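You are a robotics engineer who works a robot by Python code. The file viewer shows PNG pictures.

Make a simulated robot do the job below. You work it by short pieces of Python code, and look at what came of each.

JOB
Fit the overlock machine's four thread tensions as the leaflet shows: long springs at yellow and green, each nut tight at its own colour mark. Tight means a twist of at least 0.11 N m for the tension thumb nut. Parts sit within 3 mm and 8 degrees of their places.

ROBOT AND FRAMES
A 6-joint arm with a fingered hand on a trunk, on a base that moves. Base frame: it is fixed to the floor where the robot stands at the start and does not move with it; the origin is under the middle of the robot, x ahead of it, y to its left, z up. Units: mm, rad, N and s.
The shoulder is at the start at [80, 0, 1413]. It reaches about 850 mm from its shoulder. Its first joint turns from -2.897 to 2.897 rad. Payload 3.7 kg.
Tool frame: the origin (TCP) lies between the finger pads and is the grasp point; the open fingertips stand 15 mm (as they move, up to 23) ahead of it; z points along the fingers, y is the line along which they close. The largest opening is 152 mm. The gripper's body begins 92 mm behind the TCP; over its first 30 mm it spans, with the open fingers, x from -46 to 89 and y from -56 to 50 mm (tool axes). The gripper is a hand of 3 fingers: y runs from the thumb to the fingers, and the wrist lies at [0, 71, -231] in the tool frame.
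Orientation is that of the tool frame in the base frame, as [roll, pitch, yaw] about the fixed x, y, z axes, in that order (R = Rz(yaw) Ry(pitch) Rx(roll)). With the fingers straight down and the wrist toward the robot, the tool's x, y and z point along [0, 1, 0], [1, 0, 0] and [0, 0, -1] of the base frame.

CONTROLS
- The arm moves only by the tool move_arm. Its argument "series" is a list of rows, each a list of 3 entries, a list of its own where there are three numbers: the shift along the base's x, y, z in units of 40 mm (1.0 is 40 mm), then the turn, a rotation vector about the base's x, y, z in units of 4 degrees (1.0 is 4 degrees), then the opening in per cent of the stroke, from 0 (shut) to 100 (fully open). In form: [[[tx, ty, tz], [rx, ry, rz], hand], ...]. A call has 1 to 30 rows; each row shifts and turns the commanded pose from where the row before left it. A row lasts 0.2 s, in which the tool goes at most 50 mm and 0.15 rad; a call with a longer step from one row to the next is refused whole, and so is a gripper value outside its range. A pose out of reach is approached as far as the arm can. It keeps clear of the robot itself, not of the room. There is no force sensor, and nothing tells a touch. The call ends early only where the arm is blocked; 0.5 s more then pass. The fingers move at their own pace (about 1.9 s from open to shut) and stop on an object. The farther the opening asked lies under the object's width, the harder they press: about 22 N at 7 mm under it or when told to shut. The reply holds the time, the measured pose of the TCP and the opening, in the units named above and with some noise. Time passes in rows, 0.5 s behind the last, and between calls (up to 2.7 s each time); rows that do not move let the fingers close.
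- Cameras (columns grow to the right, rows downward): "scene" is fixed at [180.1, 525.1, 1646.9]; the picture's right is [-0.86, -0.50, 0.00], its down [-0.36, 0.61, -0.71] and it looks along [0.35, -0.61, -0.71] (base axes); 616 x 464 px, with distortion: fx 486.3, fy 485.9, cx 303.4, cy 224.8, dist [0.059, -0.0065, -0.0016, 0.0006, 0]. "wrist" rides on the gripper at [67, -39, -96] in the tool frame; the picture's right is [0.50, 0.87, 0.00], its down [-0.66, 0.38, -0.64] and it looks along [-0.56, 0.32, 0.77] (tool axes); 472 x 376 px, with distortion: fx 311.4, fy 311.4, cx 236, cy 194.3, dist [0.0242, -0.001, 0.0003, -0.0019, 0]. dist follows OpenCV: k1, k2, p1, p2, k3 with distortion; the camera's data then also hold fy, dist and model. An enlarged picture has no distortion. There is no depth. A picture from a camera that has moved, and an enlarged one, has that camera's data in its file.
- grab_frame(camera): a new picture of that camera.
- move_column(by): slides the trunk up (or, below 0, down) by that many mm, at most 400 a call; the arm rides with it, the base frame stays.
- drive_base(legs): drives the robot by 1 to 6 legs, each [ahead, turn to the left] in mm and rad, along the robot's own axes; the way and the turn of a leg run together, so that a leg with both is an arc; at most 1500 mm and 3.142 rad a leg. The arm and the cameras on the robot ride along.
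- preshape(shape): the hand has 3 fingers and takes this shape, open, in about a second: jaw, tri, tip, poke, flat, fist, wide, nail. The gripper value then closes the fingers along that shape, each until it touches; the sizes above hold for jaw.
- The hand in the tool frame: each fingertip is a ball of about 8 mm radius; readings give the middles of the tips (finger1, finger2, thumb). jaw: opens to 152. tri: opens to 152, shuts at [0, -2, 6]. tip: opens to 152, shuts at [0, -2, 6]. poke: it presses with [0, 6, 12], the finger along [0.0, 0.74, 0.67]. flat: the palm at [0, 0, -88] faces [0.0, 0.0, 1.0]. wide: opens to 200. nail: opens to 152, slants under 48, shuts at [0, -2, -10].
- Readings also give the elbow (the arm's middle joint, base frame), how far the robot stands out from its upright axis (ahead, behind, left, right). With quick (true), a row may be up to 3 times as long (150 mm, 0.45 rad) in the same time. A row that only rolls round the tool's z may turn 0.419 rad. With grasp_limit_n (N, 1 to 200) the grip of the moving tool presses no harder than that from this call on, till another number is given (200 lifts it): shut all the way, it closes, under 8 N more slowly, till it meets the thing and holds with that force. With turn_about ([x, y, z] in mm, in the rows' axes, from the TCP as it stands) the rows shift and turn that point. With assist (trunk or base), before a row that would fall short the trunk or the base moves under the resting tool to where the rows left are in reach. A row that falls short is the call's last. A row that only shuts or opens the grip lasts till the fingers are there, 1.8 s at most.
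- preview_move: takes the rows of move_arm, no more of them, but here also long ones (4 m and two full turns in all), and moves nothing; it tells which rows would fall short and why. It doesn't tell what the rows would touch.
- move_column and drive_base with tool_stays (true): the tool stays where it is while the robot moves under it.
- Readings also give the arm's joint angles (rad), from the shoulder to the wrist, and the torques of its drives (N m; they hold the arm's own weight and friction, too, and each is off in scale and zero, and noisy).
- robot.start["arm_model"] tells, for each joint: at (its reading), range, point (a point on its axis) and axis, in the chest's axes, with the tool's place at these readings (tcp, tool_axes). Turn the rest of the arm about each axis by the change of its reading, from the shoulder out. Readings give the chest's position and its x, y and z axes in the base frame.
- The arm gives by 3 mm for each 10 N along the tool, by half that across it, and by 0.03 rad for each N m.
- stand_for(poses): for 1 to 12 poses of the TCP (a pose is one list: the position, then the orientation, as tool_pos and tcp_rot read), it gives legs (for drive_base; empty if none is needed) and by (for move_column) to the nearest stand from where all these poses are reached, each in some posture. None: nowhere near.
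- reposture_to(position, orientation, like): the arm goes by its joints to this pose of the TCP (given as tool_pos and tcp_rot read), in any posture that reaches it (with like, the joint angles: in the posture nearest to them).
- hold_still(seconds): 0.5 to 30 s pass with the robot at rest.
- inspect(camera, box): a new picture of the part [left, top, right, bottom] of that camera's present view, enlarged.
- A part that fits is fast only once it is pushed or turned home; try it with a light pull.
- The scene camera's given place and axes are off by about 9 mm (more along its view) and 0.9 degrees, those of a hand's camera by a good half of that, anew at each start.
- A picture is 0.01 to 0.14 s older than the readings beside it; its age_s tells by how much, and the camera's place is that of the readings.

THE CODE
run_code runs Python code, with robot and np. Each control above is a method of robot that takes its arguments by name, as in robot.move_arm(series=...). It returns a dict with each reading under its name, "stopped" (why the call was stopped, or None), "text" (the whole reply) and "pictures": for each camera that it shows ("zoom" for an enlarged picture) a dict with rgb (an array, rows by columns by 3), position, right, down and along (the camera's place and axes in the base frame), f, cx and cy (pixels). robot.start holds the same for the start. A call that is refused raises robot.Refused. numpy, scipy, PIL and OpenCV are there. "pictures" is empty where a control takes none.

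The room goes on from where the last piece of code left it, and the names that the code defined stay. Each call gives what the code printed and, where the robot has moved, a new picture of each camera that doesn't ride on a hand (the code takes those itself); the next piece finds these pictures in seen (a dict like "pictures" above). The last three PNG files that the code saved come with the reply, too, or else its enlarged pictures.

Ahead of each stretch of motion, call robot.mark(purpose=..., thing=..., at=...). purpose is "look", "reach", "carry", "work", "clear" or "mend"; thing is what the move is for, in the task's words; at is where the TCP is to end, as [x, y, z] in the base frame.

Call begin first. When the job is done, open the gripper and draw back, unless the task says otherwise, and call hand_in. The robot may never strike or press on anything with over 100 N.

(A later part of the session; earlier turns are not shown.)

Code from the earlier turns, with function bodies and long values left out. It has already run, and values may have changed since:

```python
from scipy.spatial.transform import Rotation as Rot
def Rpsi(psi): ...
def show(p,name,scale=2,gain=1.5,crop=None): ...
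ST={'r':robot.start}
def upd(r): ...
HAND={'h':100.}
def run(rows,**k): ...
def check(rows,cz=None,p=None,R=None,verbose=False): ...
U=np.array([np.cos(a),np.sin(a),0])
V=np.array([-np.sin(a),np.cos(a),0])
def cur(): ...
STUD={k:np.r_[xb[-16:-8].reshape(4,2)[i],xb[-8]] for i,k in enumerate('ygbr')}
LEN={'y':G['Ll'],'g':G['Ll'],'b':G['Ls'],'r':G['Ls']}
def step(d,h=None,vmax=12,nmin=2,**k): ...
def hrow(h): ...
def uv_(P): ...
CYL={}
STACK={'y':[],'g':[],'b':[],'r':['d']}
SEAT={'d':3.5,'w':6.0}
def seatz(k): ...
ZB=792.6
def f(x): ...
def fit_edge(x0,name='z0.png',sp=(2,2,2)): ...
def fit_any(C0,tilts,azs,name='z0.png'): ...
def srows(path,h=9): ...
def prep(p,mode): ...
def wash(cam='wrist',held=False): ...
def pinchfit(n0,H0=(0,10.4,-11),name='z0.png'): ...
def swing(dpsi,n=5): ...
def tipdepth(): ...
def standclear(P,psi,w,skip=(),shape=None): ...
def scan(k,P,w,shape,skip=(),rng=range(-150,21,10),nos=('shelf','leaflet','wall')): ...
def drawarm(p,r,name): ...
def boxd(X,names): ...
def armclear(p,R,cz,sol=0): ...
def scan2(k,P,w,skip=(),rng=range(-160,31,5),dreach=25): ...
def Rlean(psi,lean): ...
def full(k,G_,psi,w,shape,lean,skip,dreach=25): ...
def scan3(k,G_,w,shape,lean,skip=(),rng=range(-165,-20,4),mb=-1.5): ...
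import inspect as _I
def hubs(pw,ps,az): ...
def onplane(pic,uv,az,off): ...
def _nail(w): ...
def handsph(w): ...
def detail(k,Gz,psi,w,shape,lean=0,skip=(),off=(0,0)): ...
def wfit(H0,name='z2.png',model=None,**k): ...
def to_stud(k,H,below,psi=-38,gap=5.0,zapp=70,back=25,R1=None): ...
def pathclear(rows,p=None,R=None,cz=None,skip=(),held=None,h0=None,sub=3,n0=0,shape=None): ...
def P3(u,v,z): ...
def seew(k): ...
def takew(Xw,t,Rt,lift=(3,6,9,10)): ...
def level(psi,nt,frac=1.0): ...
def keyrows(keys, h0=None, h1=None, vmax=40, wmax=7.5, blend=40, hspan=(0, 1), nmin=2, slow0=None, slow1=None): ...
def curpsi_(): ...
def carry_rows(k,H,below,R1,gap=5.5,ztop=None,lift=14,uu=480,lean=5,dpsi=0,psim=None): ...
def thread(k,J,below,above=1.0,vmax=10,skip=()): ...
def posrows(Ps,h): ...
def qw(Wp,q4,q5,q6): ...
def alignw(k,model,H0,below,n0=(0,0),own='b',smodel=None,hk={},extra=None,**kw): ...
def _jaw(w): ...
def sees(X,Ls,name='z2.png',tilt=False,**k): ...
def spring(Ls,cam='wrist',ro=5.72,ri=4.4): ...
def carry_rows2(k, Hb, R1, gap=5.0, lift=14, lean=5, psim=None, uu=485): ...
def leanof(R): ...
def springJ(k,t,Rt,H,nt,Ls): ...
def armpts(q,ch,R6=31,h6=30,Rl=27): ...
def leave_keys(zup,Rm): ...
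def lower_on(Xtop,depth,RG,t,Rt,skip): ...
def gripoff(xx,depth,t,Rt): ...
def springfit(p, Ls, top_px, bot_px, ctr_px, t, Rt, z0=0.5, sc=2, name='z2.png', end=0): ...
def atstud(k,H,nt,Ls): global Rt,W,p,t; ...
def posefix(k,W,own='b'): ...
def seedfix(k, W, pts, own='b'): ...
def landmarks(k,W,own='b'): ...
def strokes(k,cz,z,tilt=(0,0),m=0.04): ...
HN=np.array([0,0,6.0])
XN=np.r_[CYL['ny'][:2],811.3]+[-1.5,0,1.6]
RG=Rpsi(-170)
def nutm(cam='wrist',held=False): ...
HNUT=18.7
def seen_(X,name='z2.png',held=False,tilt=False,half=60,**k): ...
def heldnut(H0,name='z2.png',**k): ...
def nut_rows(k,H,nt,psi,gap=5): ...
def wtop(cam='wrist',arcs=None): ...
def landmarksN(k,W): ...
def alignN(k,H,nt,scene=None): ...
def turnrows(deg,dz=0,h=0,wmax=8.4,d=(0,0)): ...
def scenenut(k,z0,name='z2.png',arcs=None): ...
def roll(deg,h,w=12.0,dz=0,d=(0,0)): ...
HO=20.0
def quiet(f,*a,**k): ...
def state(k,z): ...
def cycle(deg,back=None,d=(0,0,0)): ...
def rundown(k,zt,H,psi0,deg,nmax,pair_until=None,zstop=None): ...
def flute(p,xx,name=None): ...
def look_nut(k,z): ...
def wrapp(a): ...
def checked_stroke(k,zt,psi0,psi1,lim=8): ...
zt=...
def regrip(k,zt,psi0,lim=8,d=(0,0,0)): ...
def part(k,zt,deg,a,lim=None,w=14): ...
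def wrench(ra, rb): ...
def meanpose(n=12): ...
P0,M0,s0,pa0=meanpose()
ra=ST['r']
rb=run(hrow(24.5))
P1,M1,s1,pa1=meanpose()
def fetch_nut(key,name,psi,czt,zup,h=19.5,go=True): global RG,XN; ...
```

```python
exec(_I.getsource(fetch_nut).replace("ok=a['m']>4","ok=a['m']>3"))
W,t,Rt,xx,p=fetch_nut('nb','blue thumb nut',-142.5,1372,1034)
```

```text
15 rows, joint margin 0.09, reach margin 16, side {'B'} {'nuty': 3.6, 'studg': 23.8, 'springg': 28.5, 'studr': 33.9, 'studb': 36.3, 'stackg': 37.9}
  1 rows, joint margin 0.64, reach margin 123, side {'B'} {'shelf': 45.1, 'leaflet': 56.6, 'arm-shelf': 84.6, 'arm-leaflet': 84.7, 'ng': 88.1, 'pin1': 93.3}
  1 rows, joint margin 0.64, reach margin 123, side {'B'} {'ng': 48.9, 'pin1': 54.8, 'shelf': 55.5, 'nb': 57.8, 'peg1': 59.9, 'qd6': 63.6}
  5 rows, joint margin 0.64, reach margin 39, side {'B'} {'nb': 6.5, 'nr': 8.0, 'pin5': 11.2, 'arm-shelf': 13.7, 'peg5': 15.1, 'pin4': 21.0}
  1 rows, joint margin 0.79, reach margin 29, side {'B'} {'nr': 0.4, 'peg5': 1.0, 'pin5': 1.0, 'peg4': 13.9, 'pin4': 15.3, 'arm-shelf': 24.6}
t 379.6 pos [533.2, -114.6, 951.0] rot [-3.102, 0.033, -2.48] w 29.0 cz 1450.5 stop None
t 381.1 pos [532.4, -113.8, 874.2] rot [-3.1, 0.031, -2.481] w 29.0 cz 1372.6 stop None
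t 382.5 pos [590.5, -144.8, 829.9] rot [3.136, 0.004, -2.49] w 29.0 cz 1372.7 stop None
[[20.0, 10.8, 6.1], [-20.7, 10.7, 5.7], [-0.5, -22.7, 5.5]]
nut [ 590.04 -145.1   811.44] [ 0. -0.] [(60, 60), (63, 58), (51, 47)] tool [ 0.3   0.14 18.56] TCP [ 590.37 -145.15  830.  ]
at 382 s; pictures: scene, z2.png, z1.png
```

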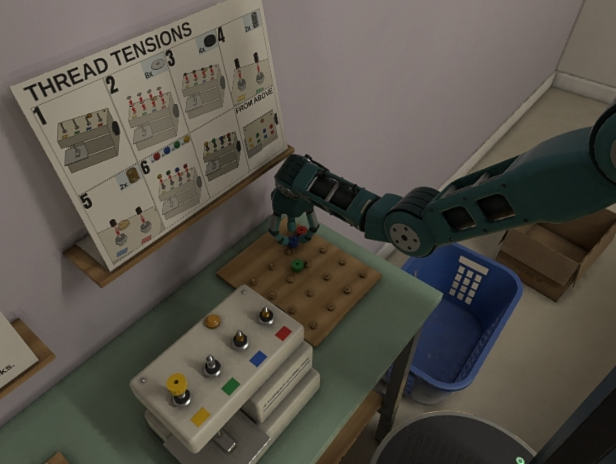

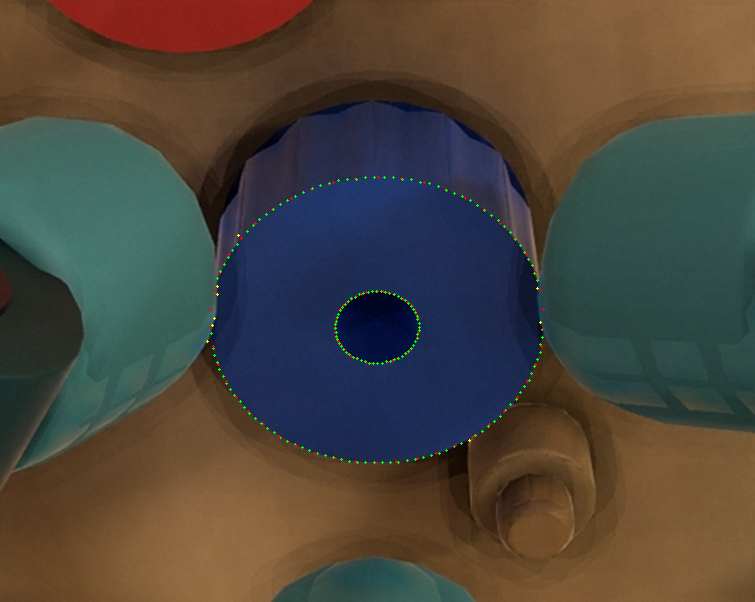

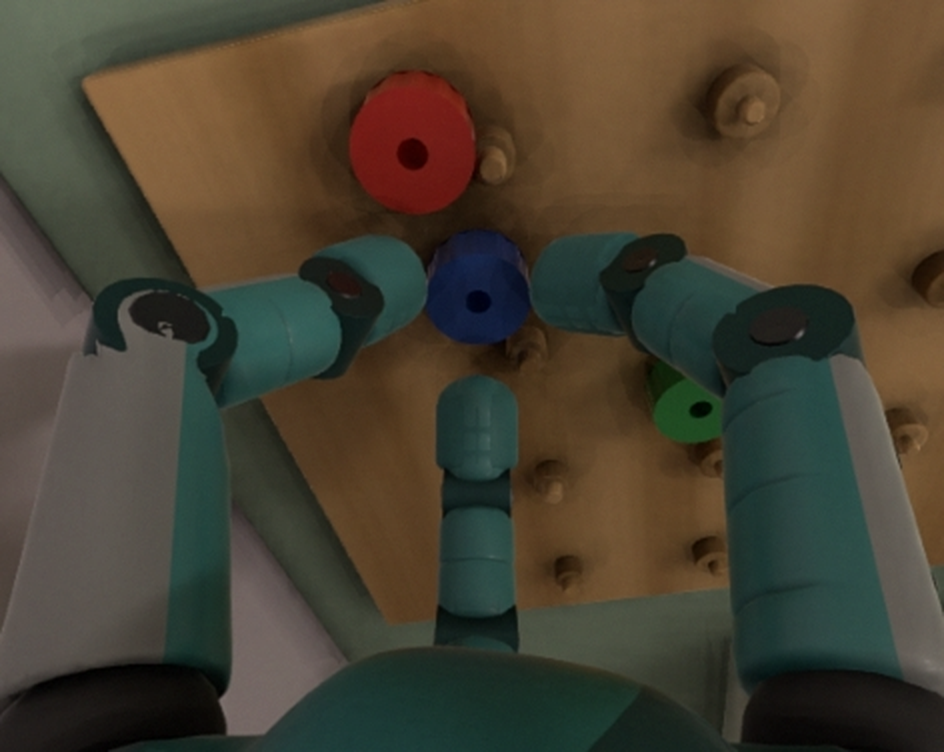

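```python
def take_nut(xx,t,Rt,name,k,depth=0.3):
    d=xx[:3]-(t+Rt@[0,0,depth])
    r=run(step(d,vmax=8,nmin=3)+hrow(HAND['h'])+hrow(0)*3,grasp_limit_n=7); print(r['fingertips']); assert 17.5<r['gripper_width']<24.5
    robot.mark(purpose='carry',thing=name,at=[float(v) for v in STUD[k]+[0,0,LEN[k]+13]])
    r=run([[[0,0,z/40],[0,0,0],0] for z in (3,8,11,6)]); print(r['fingertips'])
    return heldnut(np.array([0,0,depth]))
H,nt,xx,p=take_nut(xx,t,Rt,'blue thumb nut','b')
```

```text
t 384.7 pos [589.3, -145.6, 812.0] rot [3.136, 0.004, -2.49] w 21.5 cz 1372.7 stop None
[[16.3, 8.1, 5.7], [-16.9, 10.2, 5.8], [-0.3, -18.2, 5.7]]
t 385.8 pos [590.1, -144.4, 838.6] rot [3.138, 0.004, -2.49] w 21.5 cz 1372.7 stop None
[[16.3, 8.1, 5.7], [-16.9, 10.2, 5.8], [-0.3, -18.2, 5.7]]
nut in tool [ 0.33  0.35 -0.45] tilt [-0.14  0.02] axis in tool [-0.17  0.32] [(60, 60), (37, 37), (41, 34)]
at 386 s; pictures: scene, z2.png
```

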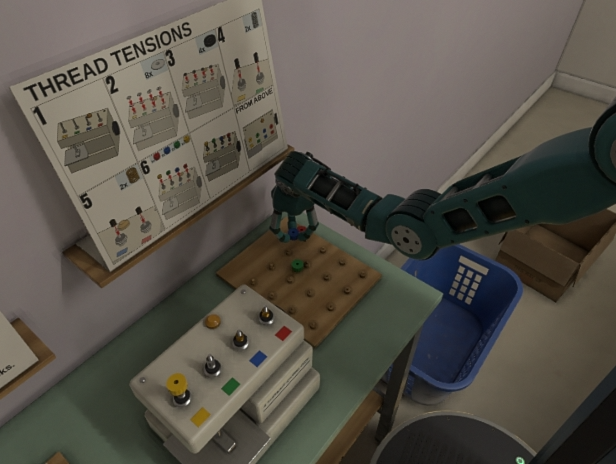

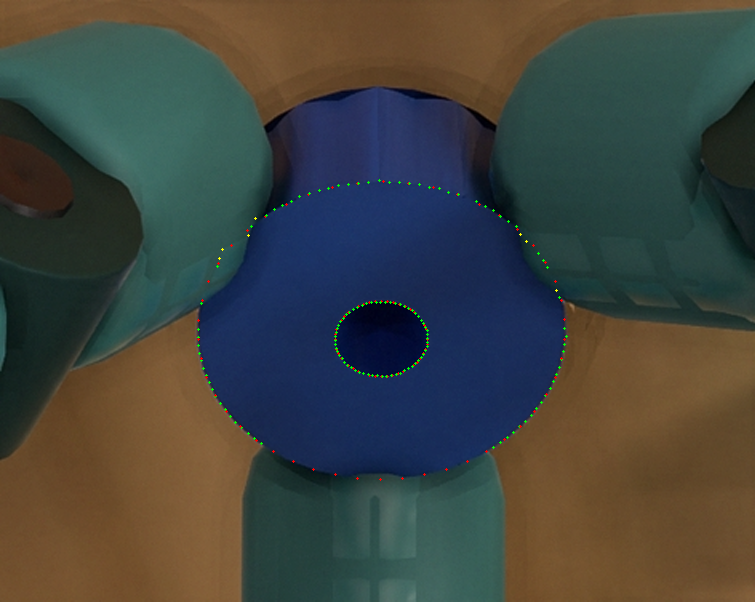

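```python
CYL.pop('nb')
def bring_nut(k,H,nt,psi,czt):
    pa,Ra=cur(); u0,v0,_=uv_(pa); cz=ST['r']['chest position'][2]; dcz=czt-cz; ps=curpsi_()
    if u0>560:
        stage=P3(540,v0+35,pa[2]+35); Rs=Rlean(min(ps+10,-130),2)
        rows=keyrows([(pa,Ra),(stage,Rs)]); c=pathclear(rows,held=(13,19.5)); assert c['m']>5 and c['lim']>0.03
    else: stage,Rs,rows=pa,Ra,[]
    for f_ in (0.5,1): c=pathclear(hrow(0),stage+[0,0,dcz*f_],Rs,cz=cz+dcz*f_,held=(13,19.5)); assert c['m']>8
    if rows: run(rows)
    upd(robot.move_column(by=float(czt-ST['r']['chest position'][2])))
    pa,Ra=cur(); R1=Rpsi(psi); Hb=H-nt*HNUT; T=STUD[k]+[0,0,LEN[k]+5]-R1@Hb-[0.3,0.2,0.6]; ut,vt,zt=uv_(T)
    ks=[(pa,Ra),(P3(490,135,1022),Rlean(-112,2))]
    if vt>260: ks+=[(P3(485,vt-55,zt+10),None)]
    ks+=[(T+[0,0,10],R1),(T,R1)]
    rows=keyrows(ks,blend=40,slow1=7); c=pathclear(rows,skip=('stud'+k,),held=(13,19.5)); print(check(rows).round(2)); assert c['m']>8 and c['lim']>0.03 and c['side']=={'B'}
    r=run(rows); print(r['joint angles'],r["joints allow a turn about the tool's z of"]); assert 17.5<r['gripper_width']<24.5
    return alignN(k,H,nt)
print(strokes('b',1475,996),strokes('b',1475,1001),strokes('r',1475,996),strokes('g',1470,1003),strokes('g',1475,1003))
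J=bring_nut('b',H,nt,-73.5,1475)
```

```text
(-72, -161, 89) (-72, -159, 87) (-79, -160, 81) (-66, -164, 98) (-66, -166, 100)
  5 rows, joint margin 0.49, reach margin 46, side {'B'} {'arm-shelf': 15.4, 'nr': 17.8, 'pin5': 20.1, 'peg5': 24.9, 'pin4': 27.6, 'peg4': 29.8}
  1 rows, joint margin 0.49, reach margin 129, side {'B'} {'shelf': 44.6, 'leaflet': 54.3, 'arm-leaflet': 88.9, 'ng': 94.3, 'arm-shelf': 94.5, 'pin1': 98.6}
  1 rows, joint margin 0.49, reach margin 129, side {'B'} {'shelf': 35.4, 'leaflet': 48.1, 'arm-leaflet': 88.9, 'arm-shelf': 126.1, 'wall': 136.8, 'ng': 145.4}
t 387.3 pos [529.6, -98.7, 873.7] rot [-3.11, 0.018, -2.314] w 22.0 cz 1372.7 stop None
t 389.0 pos [529.5, -99.1, 974.9] rot [-3.113, 0.016, -2.317] w 22.0 cz 1473.8 stop None
  12 rows, joint margin 0.06, reach margin 132, side {'B'} {'springb': 13.5, 'studr': 25.2, 'stackb': 27.6, 'springr': 32.5, 'shelf': 37.7, 'stackr': 39.3}
[0.47 0.45 0.42 0.39 0.37 0.31 0.26 0.2  0.14 0.09 0.06 0.07]
t 391.9 pos [478.7, 210.8, 1017.7] rot [-3.14, 0.003, -1.284] w 21.8 cz 1473.7 stop None
[-0.518, 0.293, 0.0, 1.765, -0.148, -1.372, -2.932] [1.396, 0.0]
 held [ 0.54  0.08 -0.78] tilt [1.18 0.28] coarse [-0.7   0.14  0.72] pose fix [-0.65  0.02  0.68  2.9   2.65  1.46] 
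  [('wh', 58, 58), ('wh', 35, 35), ('wh', 21, 21), ('ww', 28, 28), ('ww', 36, 36), ('wt', 43, 12), ('ww', 28, 28), ('ww', 36, 36), ('ww', 0, 0), ('ww', 0, 0), ('wt', 36, 30), ('ww', 0, 0), ('ww', 0, 0)] 
  to tip [-0.34 -0.03 -6.92]
at 392 s; pictures: scene, z0.png
```

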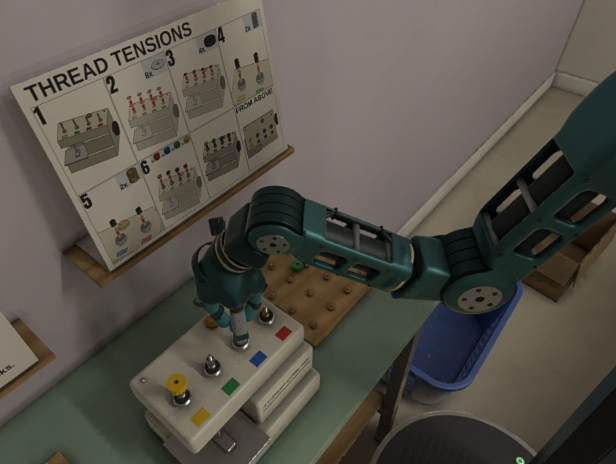

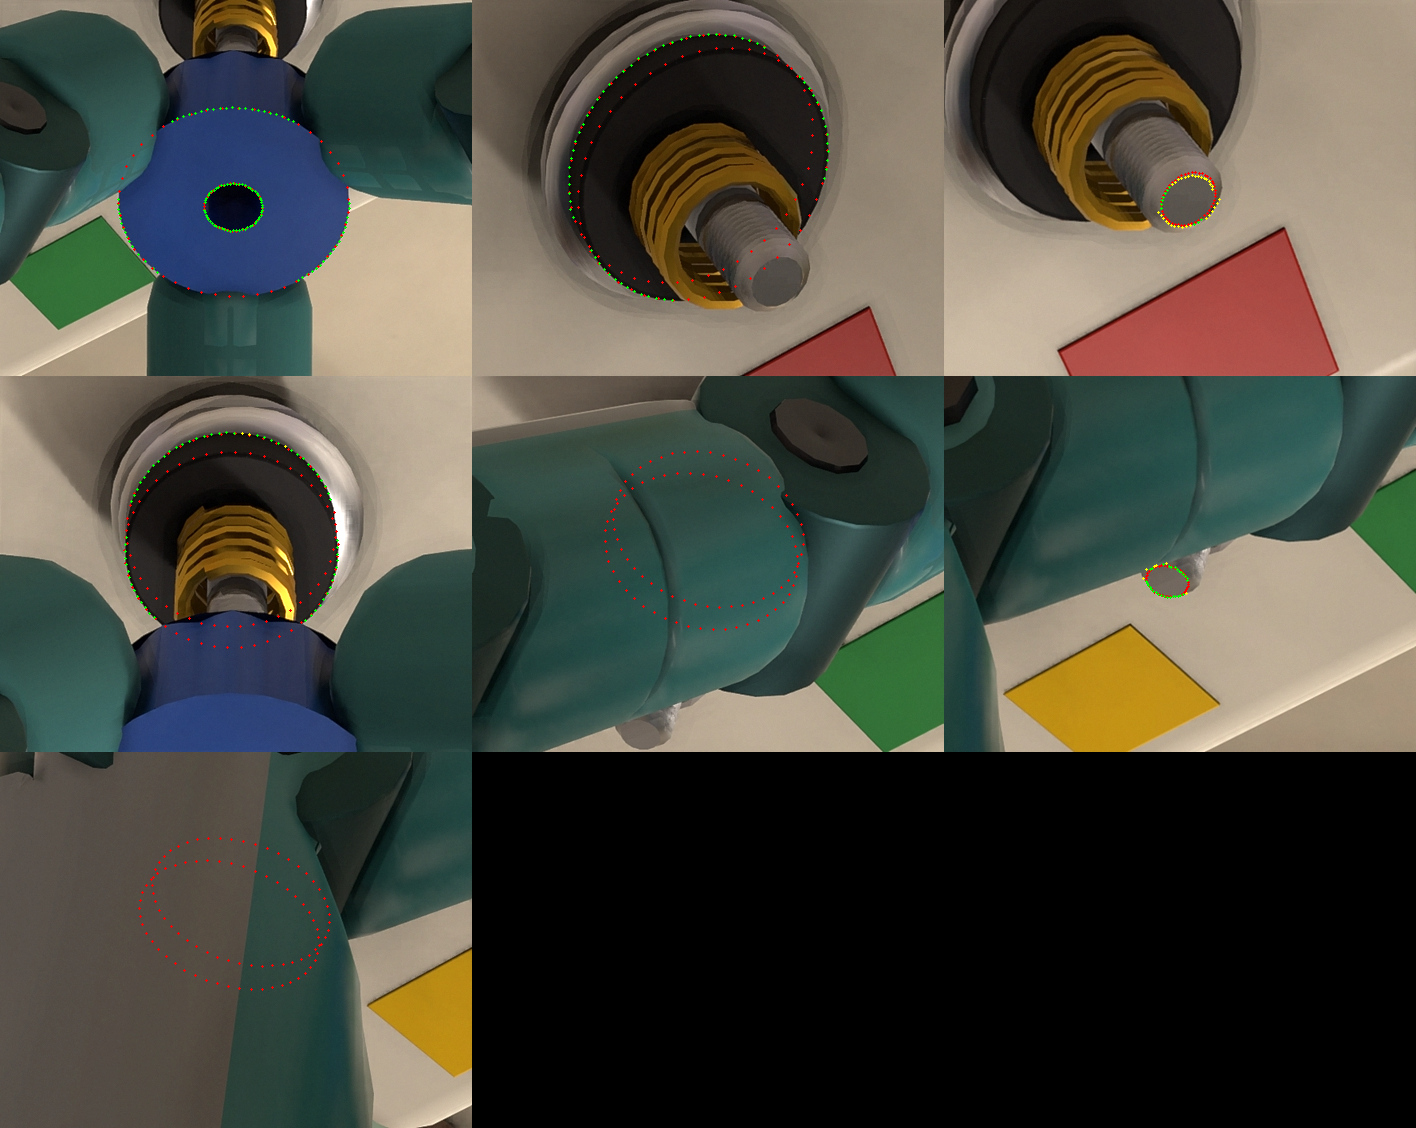

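```python
def set_nut(k,J):
    o=J['off']; assert np.hypot(*o[:2])<3 and o[2]<-2
    rows=step([o[0],o[1],o[2]+1.5],nmin=2)+(hrow(0) if np.hypot(*o[:2])>0.8 else [])+[[[0,0,-z/40],[0,0,0],0] for z in (2.5,3,2.3,1.4)]
    r=run(rows); print(r['joint torques'])
    return alignN(k,J['H'],nt)
J=set_nut('b',J)
```

```text
t 393.6 pos [477.4, 208.6, 1004.6] rot [-3.138, 0.003, -1.285] w 21.2 cz 1473.8 stop None
[0.34, 9.85, 1.71, 5.22, -0.07, 0.42, 0.04]
 held [ 0.7   0.36 -1.19] tilt [ 0.28 -0.19] coarse [0.7 0.7 0.3] pose fix [0.87 0.51 0.41 3.57 3.9  0.33] 
  [('wh', 60, 60), ('wh', 36, 36), ('wh', 21, 21), ('ww', 28, 28), ('ww', 36, 36), ('wt', 44, 26), ('ww', 9, 9), ('ww', 36, 30), ('ww', 1, 0), ('ww', 0, 0), ('wt', 36, 34), ('ww', 0, 0), ('ww', 0, 0)] 
  to tip [-0.07  0.08  6.06]
at 394 s; pictures: scene, z0.png
```

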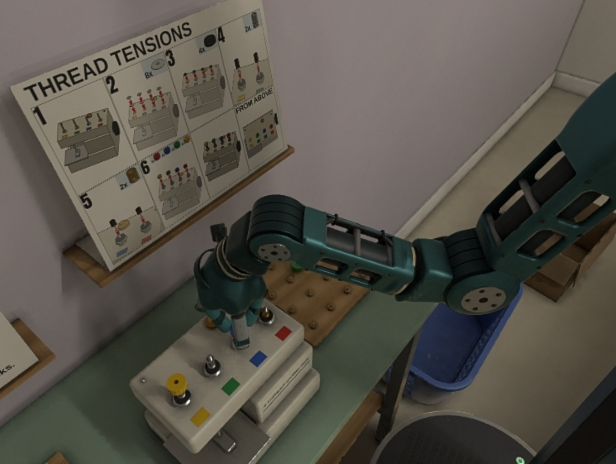

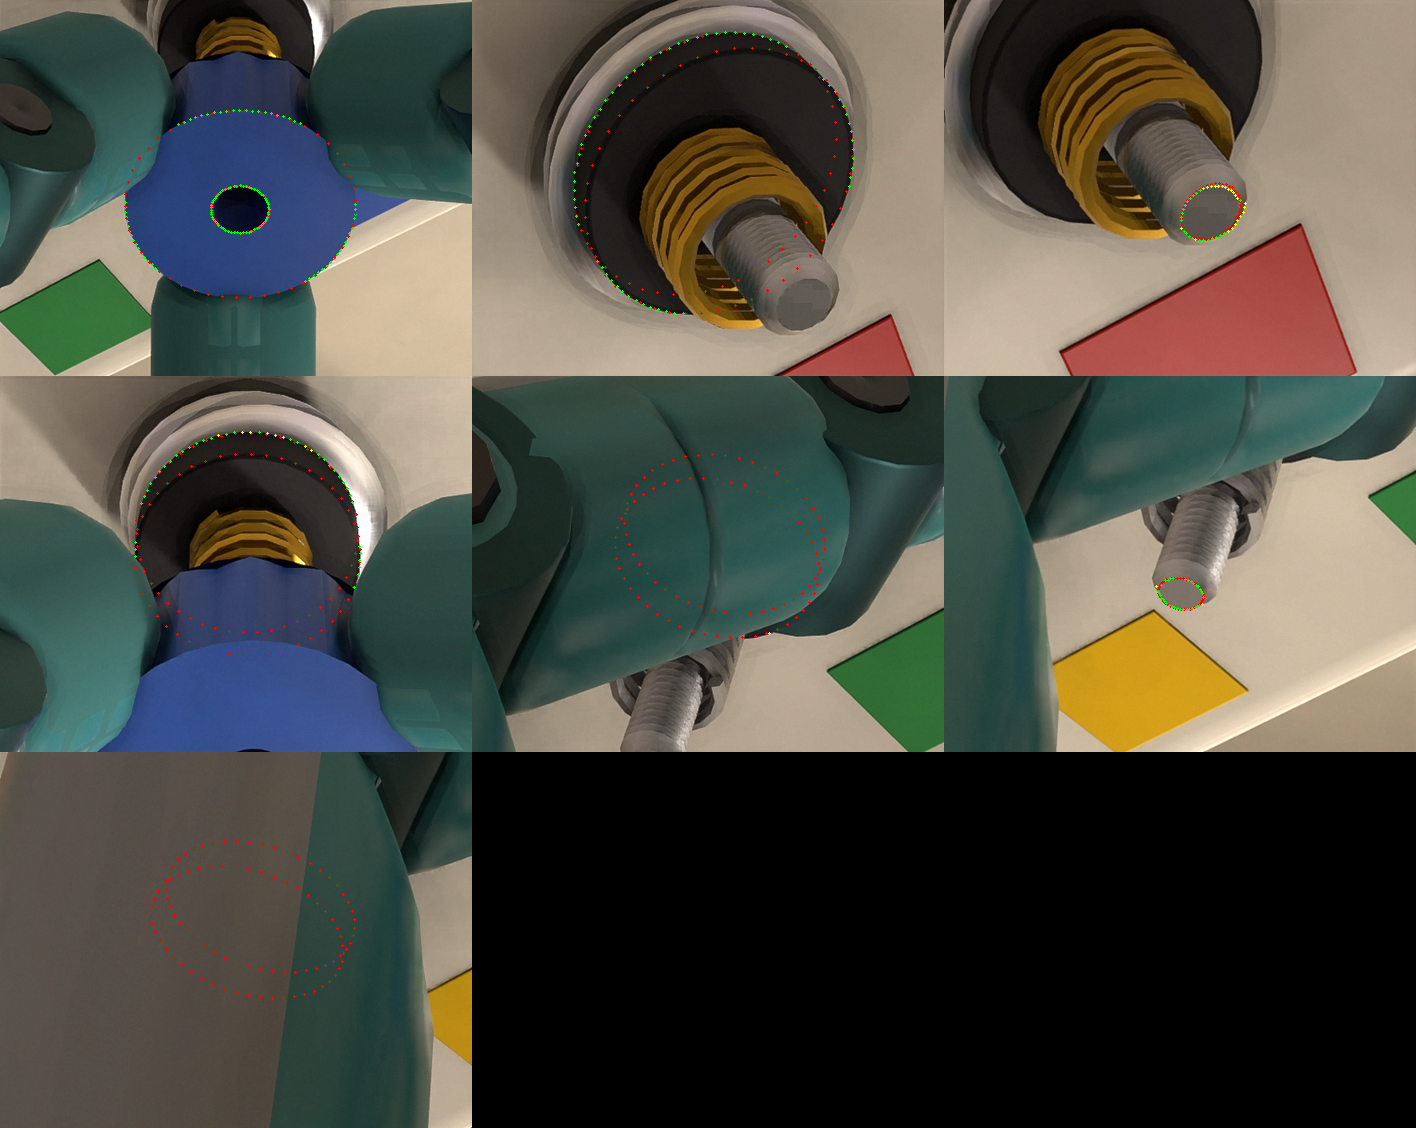

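```python
robot.mark(purpose='work',thing='blue thumb nut',at=[float(v) for v in cur()[0]])
rows=roll(-158.5-curpsi_(),0,w=12,dz=-0.24); c=pathclear(rows,skip=('studb','springb','stackb'),held=(12,-20)); assert c['lim']>0.03 and c['m']>3
r=run(rows); zt,H=state('b',STUD['b'][2]+LEN['b']+12.2)
```

```text
9 rows, joint margin 0.06, reach margin 89, side {'B'} {'studg': 15.4, 'springg': 21.0, 'studr': 21.2, 'springr': 26.4, 'stackg': 30.2, 'stackr': 31.1}
t 395.8 pos [477.7, 208.5, 1005.6] rot [-3.132, 0.006, -2.768] w 21.3 cz 1474.6 stop None
   top 12.09 in tool [ 0.87  0.51 -1.31] psi -158.6 w 21.3 [0.81, 12.01, 1.43, 4.08, -0.11, -0.39, -0.04]
at 396 s; pictures: scene, z2.png, z1.png
```

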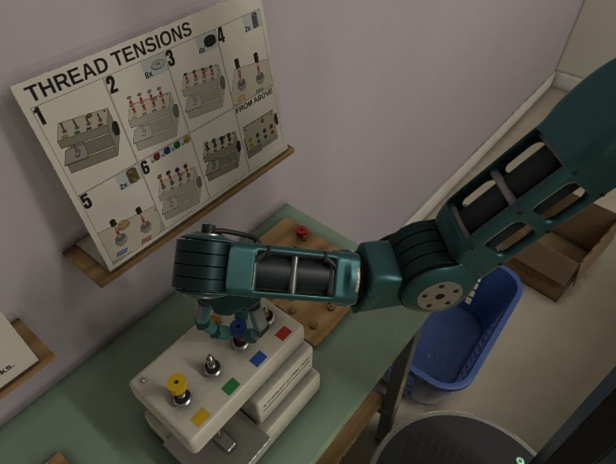

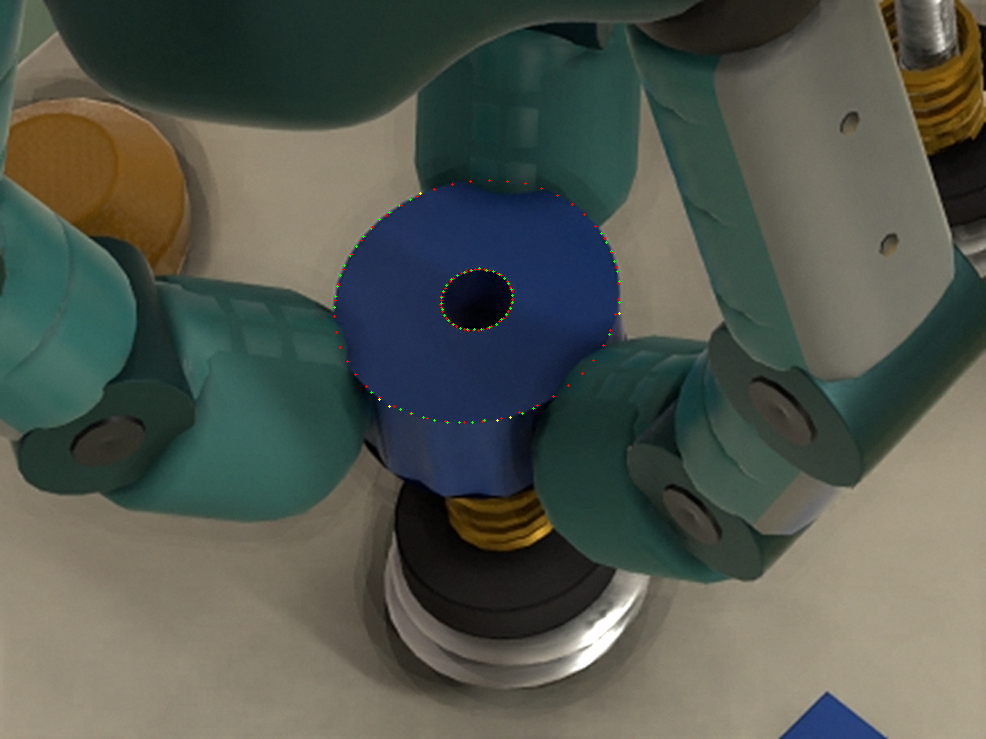

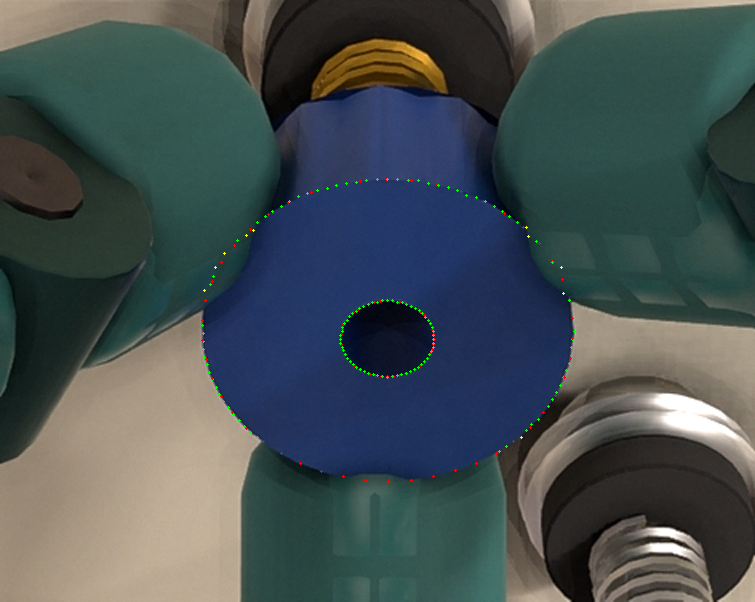

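```python
def cycle(deg,back=None,d=(0,0,0)):
    back=deg if back is None else back
    fb=np.array([0.02,0.2,0.26,0.26,0.2,0.06]) if max(deg,back)<=91 else np.array([0.02,0.14,0.235,0.235,0.215,0.125,0.03]); ft=np.array([0.02,0.13,0.24,0.25,0.24,0.12]) if deg<=90 else np.array([0.02,0.11,0.19,0.2,0.2,0.18,0.10])
    rows=[[list(np.array(d)*f/40),[0,0,back*f/4],HO] for f in fb]
    return rows+[[[0,0,-deg/360*f/40],[0,0,-deg*f/4],0] for f in ft]
HT=np.array([0.3,0.3,-0.5])
rows=cycle(85.5,back=-73-curpsi_(),d=(0,0,2.0)); c=pathclear(rows,skip=('studb','springb','stackb'),held=(12,-20)); assert c['lim']>0.03
r=run(rows,grasp_limit_n=8); z2,H=state('b',zt-0.24); print(zt-z2); assert zt-z2>0.15; zt=z2
zt,H=rundown('b',zt,H,-73,85.5,16,pair_until=8.55,zstop=8.62)
```

```text
12 rows, joint margin 0.05, reach margin 89, side {'B'} {'studg': 15.0, 'studr': 19.1, 'springg': 20.7, 'springr': 23.8, 'stackr': 29.5, 'stackg': 30.1}
t 398.5 pos [477.3, 208.0, 1006.1] rot [-3.139, 0.0, -2.765] w 21.7 cz 1474.6 stop None
   top 11.91 in tool [ 0.15  0.99 -0.72] psi -158.4 w 21.7 [0.5, 14.93, 1.36, 6.29, -0.37, 0.34, 0.23]
0.18283300371638234
   top 11.47 in tool [ 0.73  0.44 -1.11] psi -158.3 w 19.7 [0.25, 14.68, 1.81, 5.87, -0.63, 0.07, 0.08]
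     t 404.2 advance 0.44 of 0.47
   top 11.03 in tool [-0.05  0.83 -0.17] psi -158.6 w 20.4 [-0.78, 14.83, 1.62, 6.2, -0.3, 0.33, 0.27]
     t 409.5 advance 0.44 of 0.47
   top 10.57 in tool [ 0.65  0.77 -0.33] psi -158.6 w 22.4 [-0.97, 15.4, 1.53, 5.8, -0.26, 0.09, 0.19]
     t 414.8 advance 0.46 of 0.47
   top 10.15 in tool [ 0.58  0.14 -0.47] psi -158.3 w 22.4 [0.8, 13.72, 1.85, 4.72, -0.36, 0.02, 0.02]
     t 420.1 advance 0.41 of 0.47
   top 9.73 in tool [ 0.52  0.79 -0.47] psi -158.6 w 20.7 [-0.01, 14.22, 1.6, 5.59, 0.06, 0.12, 0.23]
     t 425.4 advance 0.42 of 0.47
   top 9.33 in tool [ 0.6   0.81 -0.94] psi -158.5 w 23.6 [0.37, 14.63, 1.43, 5.26, -0.43, -0.12, -0.03]
     t 430.6 advance 0.41 of 0.47
   top 8.88 in tool [ 0.42  0.59 -0.88] psi -158.6 w 22.2 [0.49, 15.59, 1.32, 5.74, -0.65, 0.17, 0.23]
     t 436.0 advance 0.45 of 0.47
   top 8.68 in tool [ 0.73  0.43 -0.99] psi -158.5 w 21.1 [0.7, 14.36, 1.47, 5.34, -0.51, -0.03, 0.03]
     t 438.8 advance 0.2 of 0.24
   top 8.49 in tool [ 0.56  0.6  -1.15] psi -158.4 w 20.8 [-0.01, 14.77, 1.87, 5.53, -0.07, -0.12, 0.04]
     t 441.6 advance 0.19 of 0.24
near the seat
at 442 s; pictures: scene, z2.png, z1.png
```

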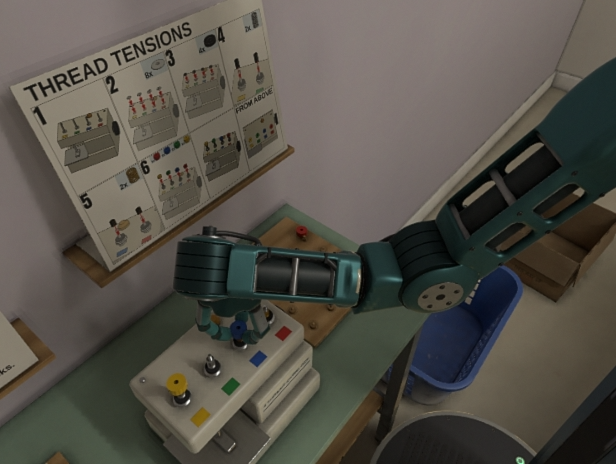

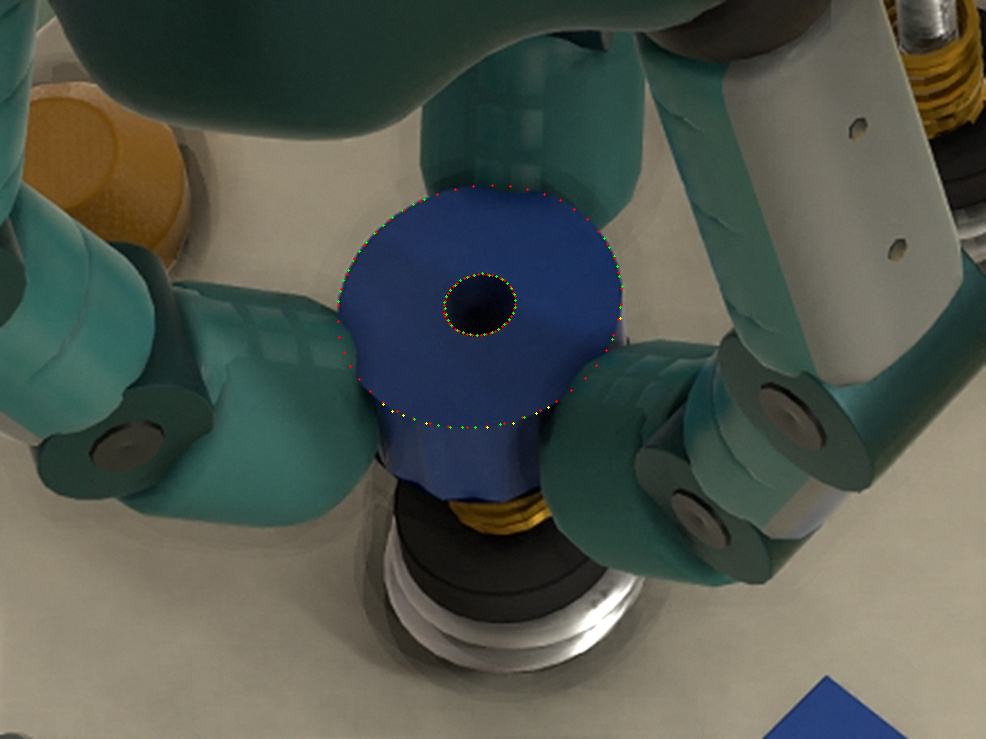

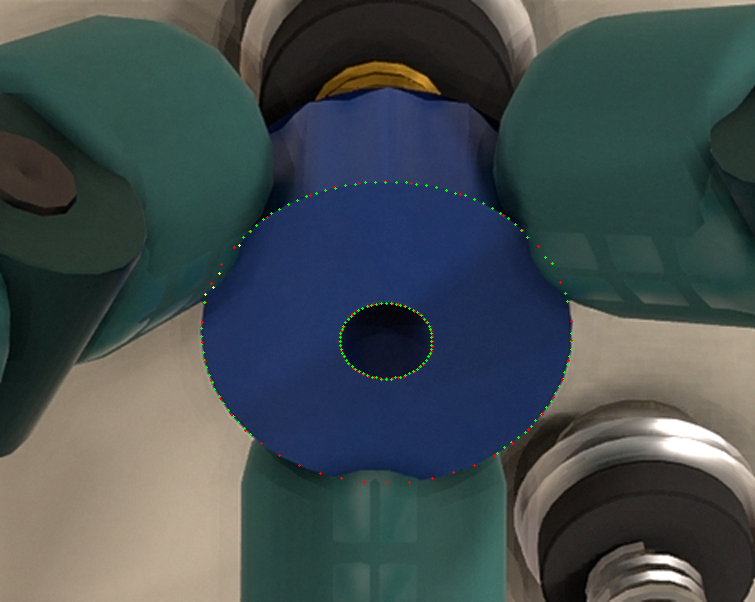

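```python
def tighten(k,zt,psi0,psi1,first,steps=20,lim=14,maxgrips=3):
    total=0
    for g in range(maxgrips):
        a=regrip(k,zt,psi0,lim=lim); n=0
        while curpsi_()-psi1>9:
            deg=min(first if (g==0 and n==0) else steps,curpsi_()-psi1); p0_=a[0]
            s,a=part(k,zt,deg,a,w=12 if deg>25 else 8); n+=1; turned=p0_-a[0]; total+=turned-s
            print('     nut turned',round(turned-s,1),'total',round(total,1))
            if deg<=22 and turned-s<0.3*turned and n>1: return True,a
    return False,a
ok,a=tighten('b',zt-0.1,-73,-158.5,45,maxgrips=1)
```

```text
psi -73.2 flute 0.9 in hand 22.7 fit 0.11/1.45 H [ 0.41  0.96 -0.73] top None [0.22, 10.97, 1.5, 5.72, 0.03, 0.58, 0.07] 21.8
   psi -117.8 flute 7.0 in hand 22.0 fit 0.12/1.40 H [ 0.13  1.2  -1.07] top None [-0.58, 12.63, 1.65, 5.37, -0.07, 0.19, 0.16] 21.7
  t 446.3 turned 44.7 slip mod 25.7: -0.7
     nut turned 45.3 total 45.3
   psi -138.0 flute 13.2 in hand 22.6 fit 0.11/1.41 H [ 0.34  1.1  -0.99] top 8.31 [-1.04, 14.72, 1.68, 6.59, -0.1, 0.5, 0.36] 21.7
  t 447.4 turned 20.2 slip mod 25.7: 0.6
     nut turned 19.6 total 64.9
   psi -158.0 flute 19.1 in hand 22.8 fit 0.10/1.55 H [ 0.24  1.02 -0.96] top 8.27 [-0.87, 15.63, 1.67, 5.83, 0.06, 0.19, 0.26] 21.7
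  t 448.5 turned 20.0 slip mod 25.7: 0.2
     nut turned 19.8 total 84.7
at 448 s; pictures: scene, z2.png, z1.png
```

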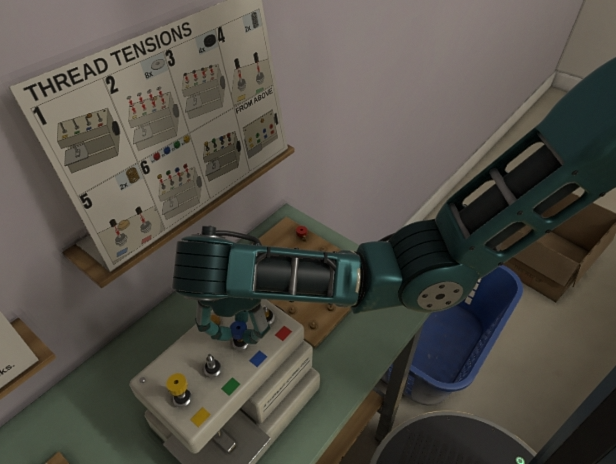

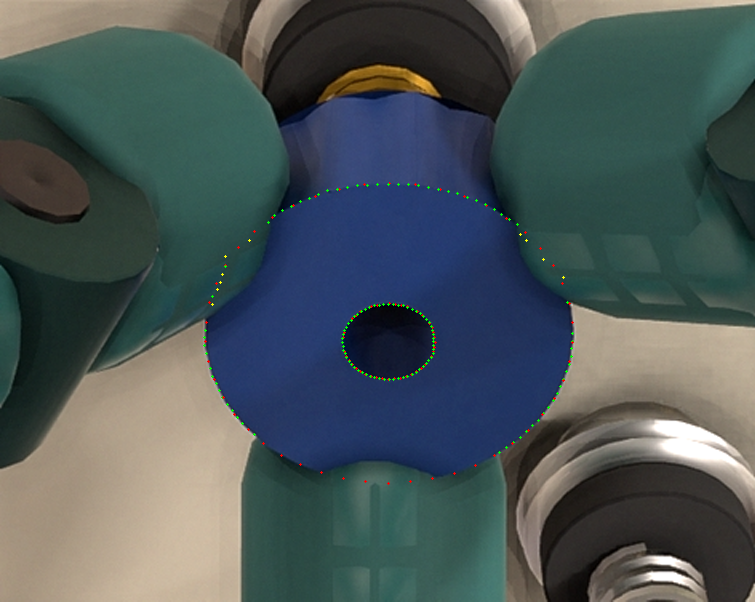

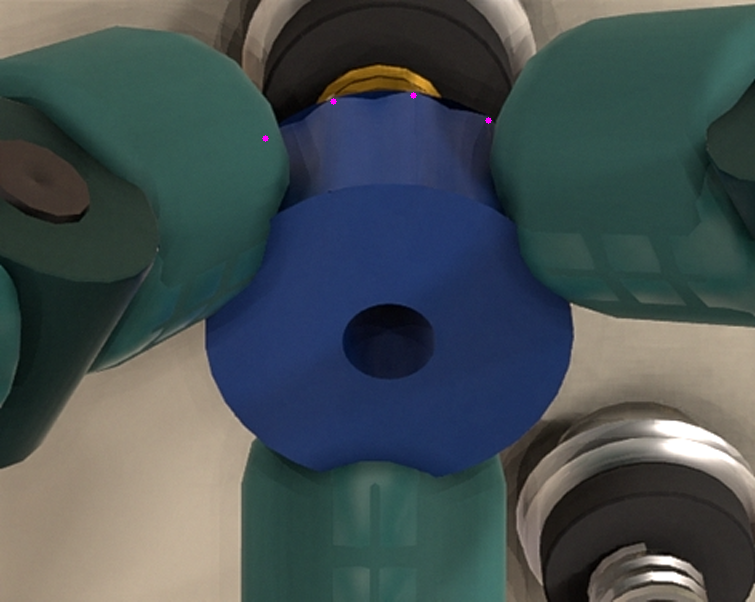

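```python
ok,a=tighten('b',zt-0.3,-73,-158.5,21,steps=21,maxgrips=1); print(ok)
```

```text
psi -73.3 flute 19.4 in hand 15.5 fit 0.12/1.39 H [ 0.16  1.12 -1.35] top None [0.37, 11.85, 1.79, 5.79, 0.03, 0.54, 0.05] 21.3
   psi -93.8 flute 0.5 in hand 17.2 fit 0.11/1.41 H [ 0.2   1.06 -1.15] top None [-1.1, 13.3, 1.83, 6.52, 0.15, 0.55, 0.34] 21.1
  t 453.2 turned 20.6 slip mod 25.7: 1.7
     nut turned 18.8 total 18.8
   psi -115.1 flute 6.6 in hand 18.8 fit 0.11/1.35 H [ 0.23  0.87 -1.03] top None [-1.0, 14.06, 1.52, 6.36, -0.18, 0.53, 0.33] 21.1
  t 454.3 turned 21.2 slip mod 25.7: 1.6
     nut turned 19.6 total 38.5
   psi -135.6 flute 14.9 in hand 21.9 fit 0.14/1.39 H [ 0.55  0.46 -1.04] top 8.11 [-0.42, 14.54, 1.7, 6.2, -0.47, 0.37, 0.35] 21.2
  t 455.4 turned 20.5 slip mod 25.7: 3.1
     nut turned 17.5 total 55.9
   psi -156.3 flute 25.0 in hand 1.3 fit 0.16/1.27 H [ 1.11  0.44 -1.01] top 8.09 [0.44, 15.16, 1.38, 5.66, -0.66, -0.13, 0.33] 21.1
  t 456.6 turned 20.7 slip mod 25.7: 5.2
     nut turned 15.6 total 71.5
False
at 457 s; pictures: scene, z2.png, z1.png
```

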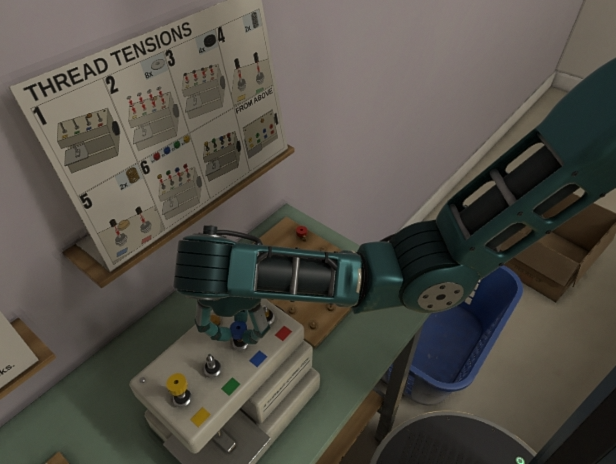

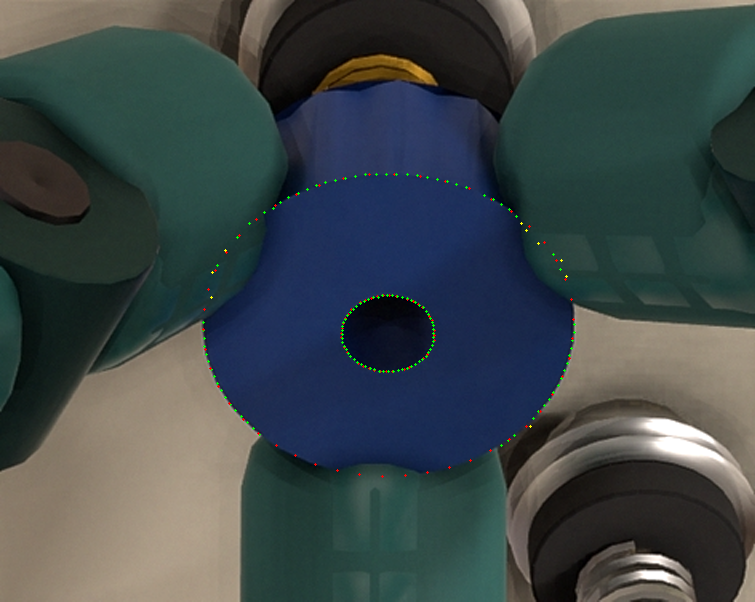

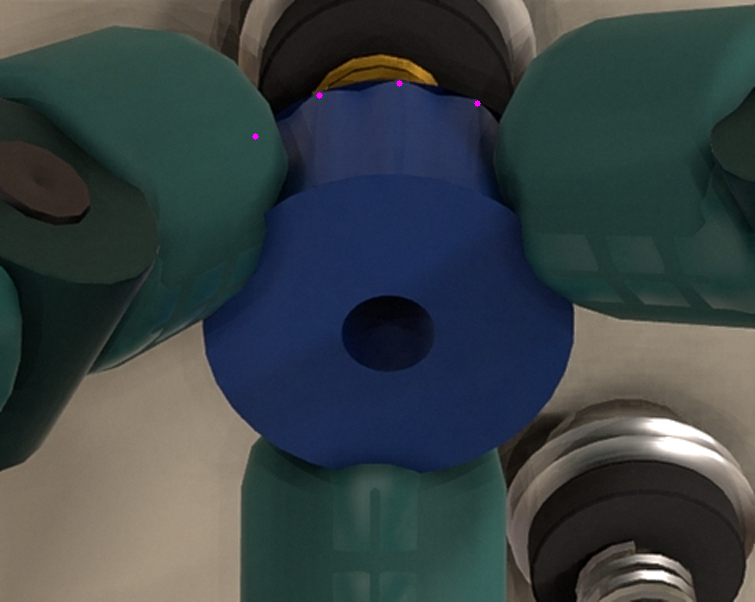

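```python
def letgo(h):
    P0,M0,_,_=meanpose(1); ra=ST['r']; rb=run(hrow(h)); P1,M1,_,_=meanpose(1)
    dj=np.array(rb['joint angles'])-np.array(ra['joint angles']); dr=(Rot.from_euler('xyz',rb['tcp_rot'])*Rot.from_euler('xyz',ra['tcp_rot']).inv()).as_rotvec()
    print(' spring-on, mrad',(M1*M0.inv()).as_rotvec()*1000,dr*1000,'joints',dj*1000,'wrench',wrench(ra,rb))
letgo(HO)
quiet(run,roll(-112-curpsi_(),HO,w=23.9)+hrow(0),grasp_limit_n=14); a=look_nut('b',zt-0.4)
for i in range(2):
    p0_=a[0]; s,a=part('b',zt-0.4,21,a,w=8); print('     nut turned',round(p0_-a[0]-s,1))
    if p0_-a[0]-s<5 and i>0: break
```

```text
t 458.5 pos [478.0, 208.5, 1001.5] rot [-3.14, 0.004, -2.737] w 30.2 cz 1472.9 stop None
 spring-on, mrad [ 0.19  0.92 -8.38] [ 1.31 -0.52 -8.  ] joints [ 0.  3.  0. -7.  0. -4. 10.] wrench [ 1.94  1.96  2.61 -0.34  0.43 -0.45]
   psi -112.2 flute 0.9 in hand 10.2 fit 0.11/1.46 H [ 1.24  0.54 -1.87] top None [0.53, 13.05, 1.93, 5.86, -0.58, 0.34, 0.02] 22.0
   psi -132.8 flute 15.1 in hand 19.3 fit 0.11/1.45 H [ 1.35  0.84 -1.9 ] top 8.04 [0.29, 13.61, 1.56, 5.6, -0.77, -0.55, 0.12] 21.9
  t 462.1 turned 20.6 slip mod 25.7: 9.0
     nut turned 11.6
   psi -153.5 flute 0.5 in hand 25.3 fit 0.11/1.42 H [ 1.23  1.39 -1.51] top 8.02 [-0.18, 14.68, 1.48, 5.6, -0.35, -0.62, 0.18] 21.8
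  t 463.2 turned 20.7 slip mod 25.7: 6.0
     nut turned 14.6
at 463 s; pictures: scene, z2.png, z1.png
```

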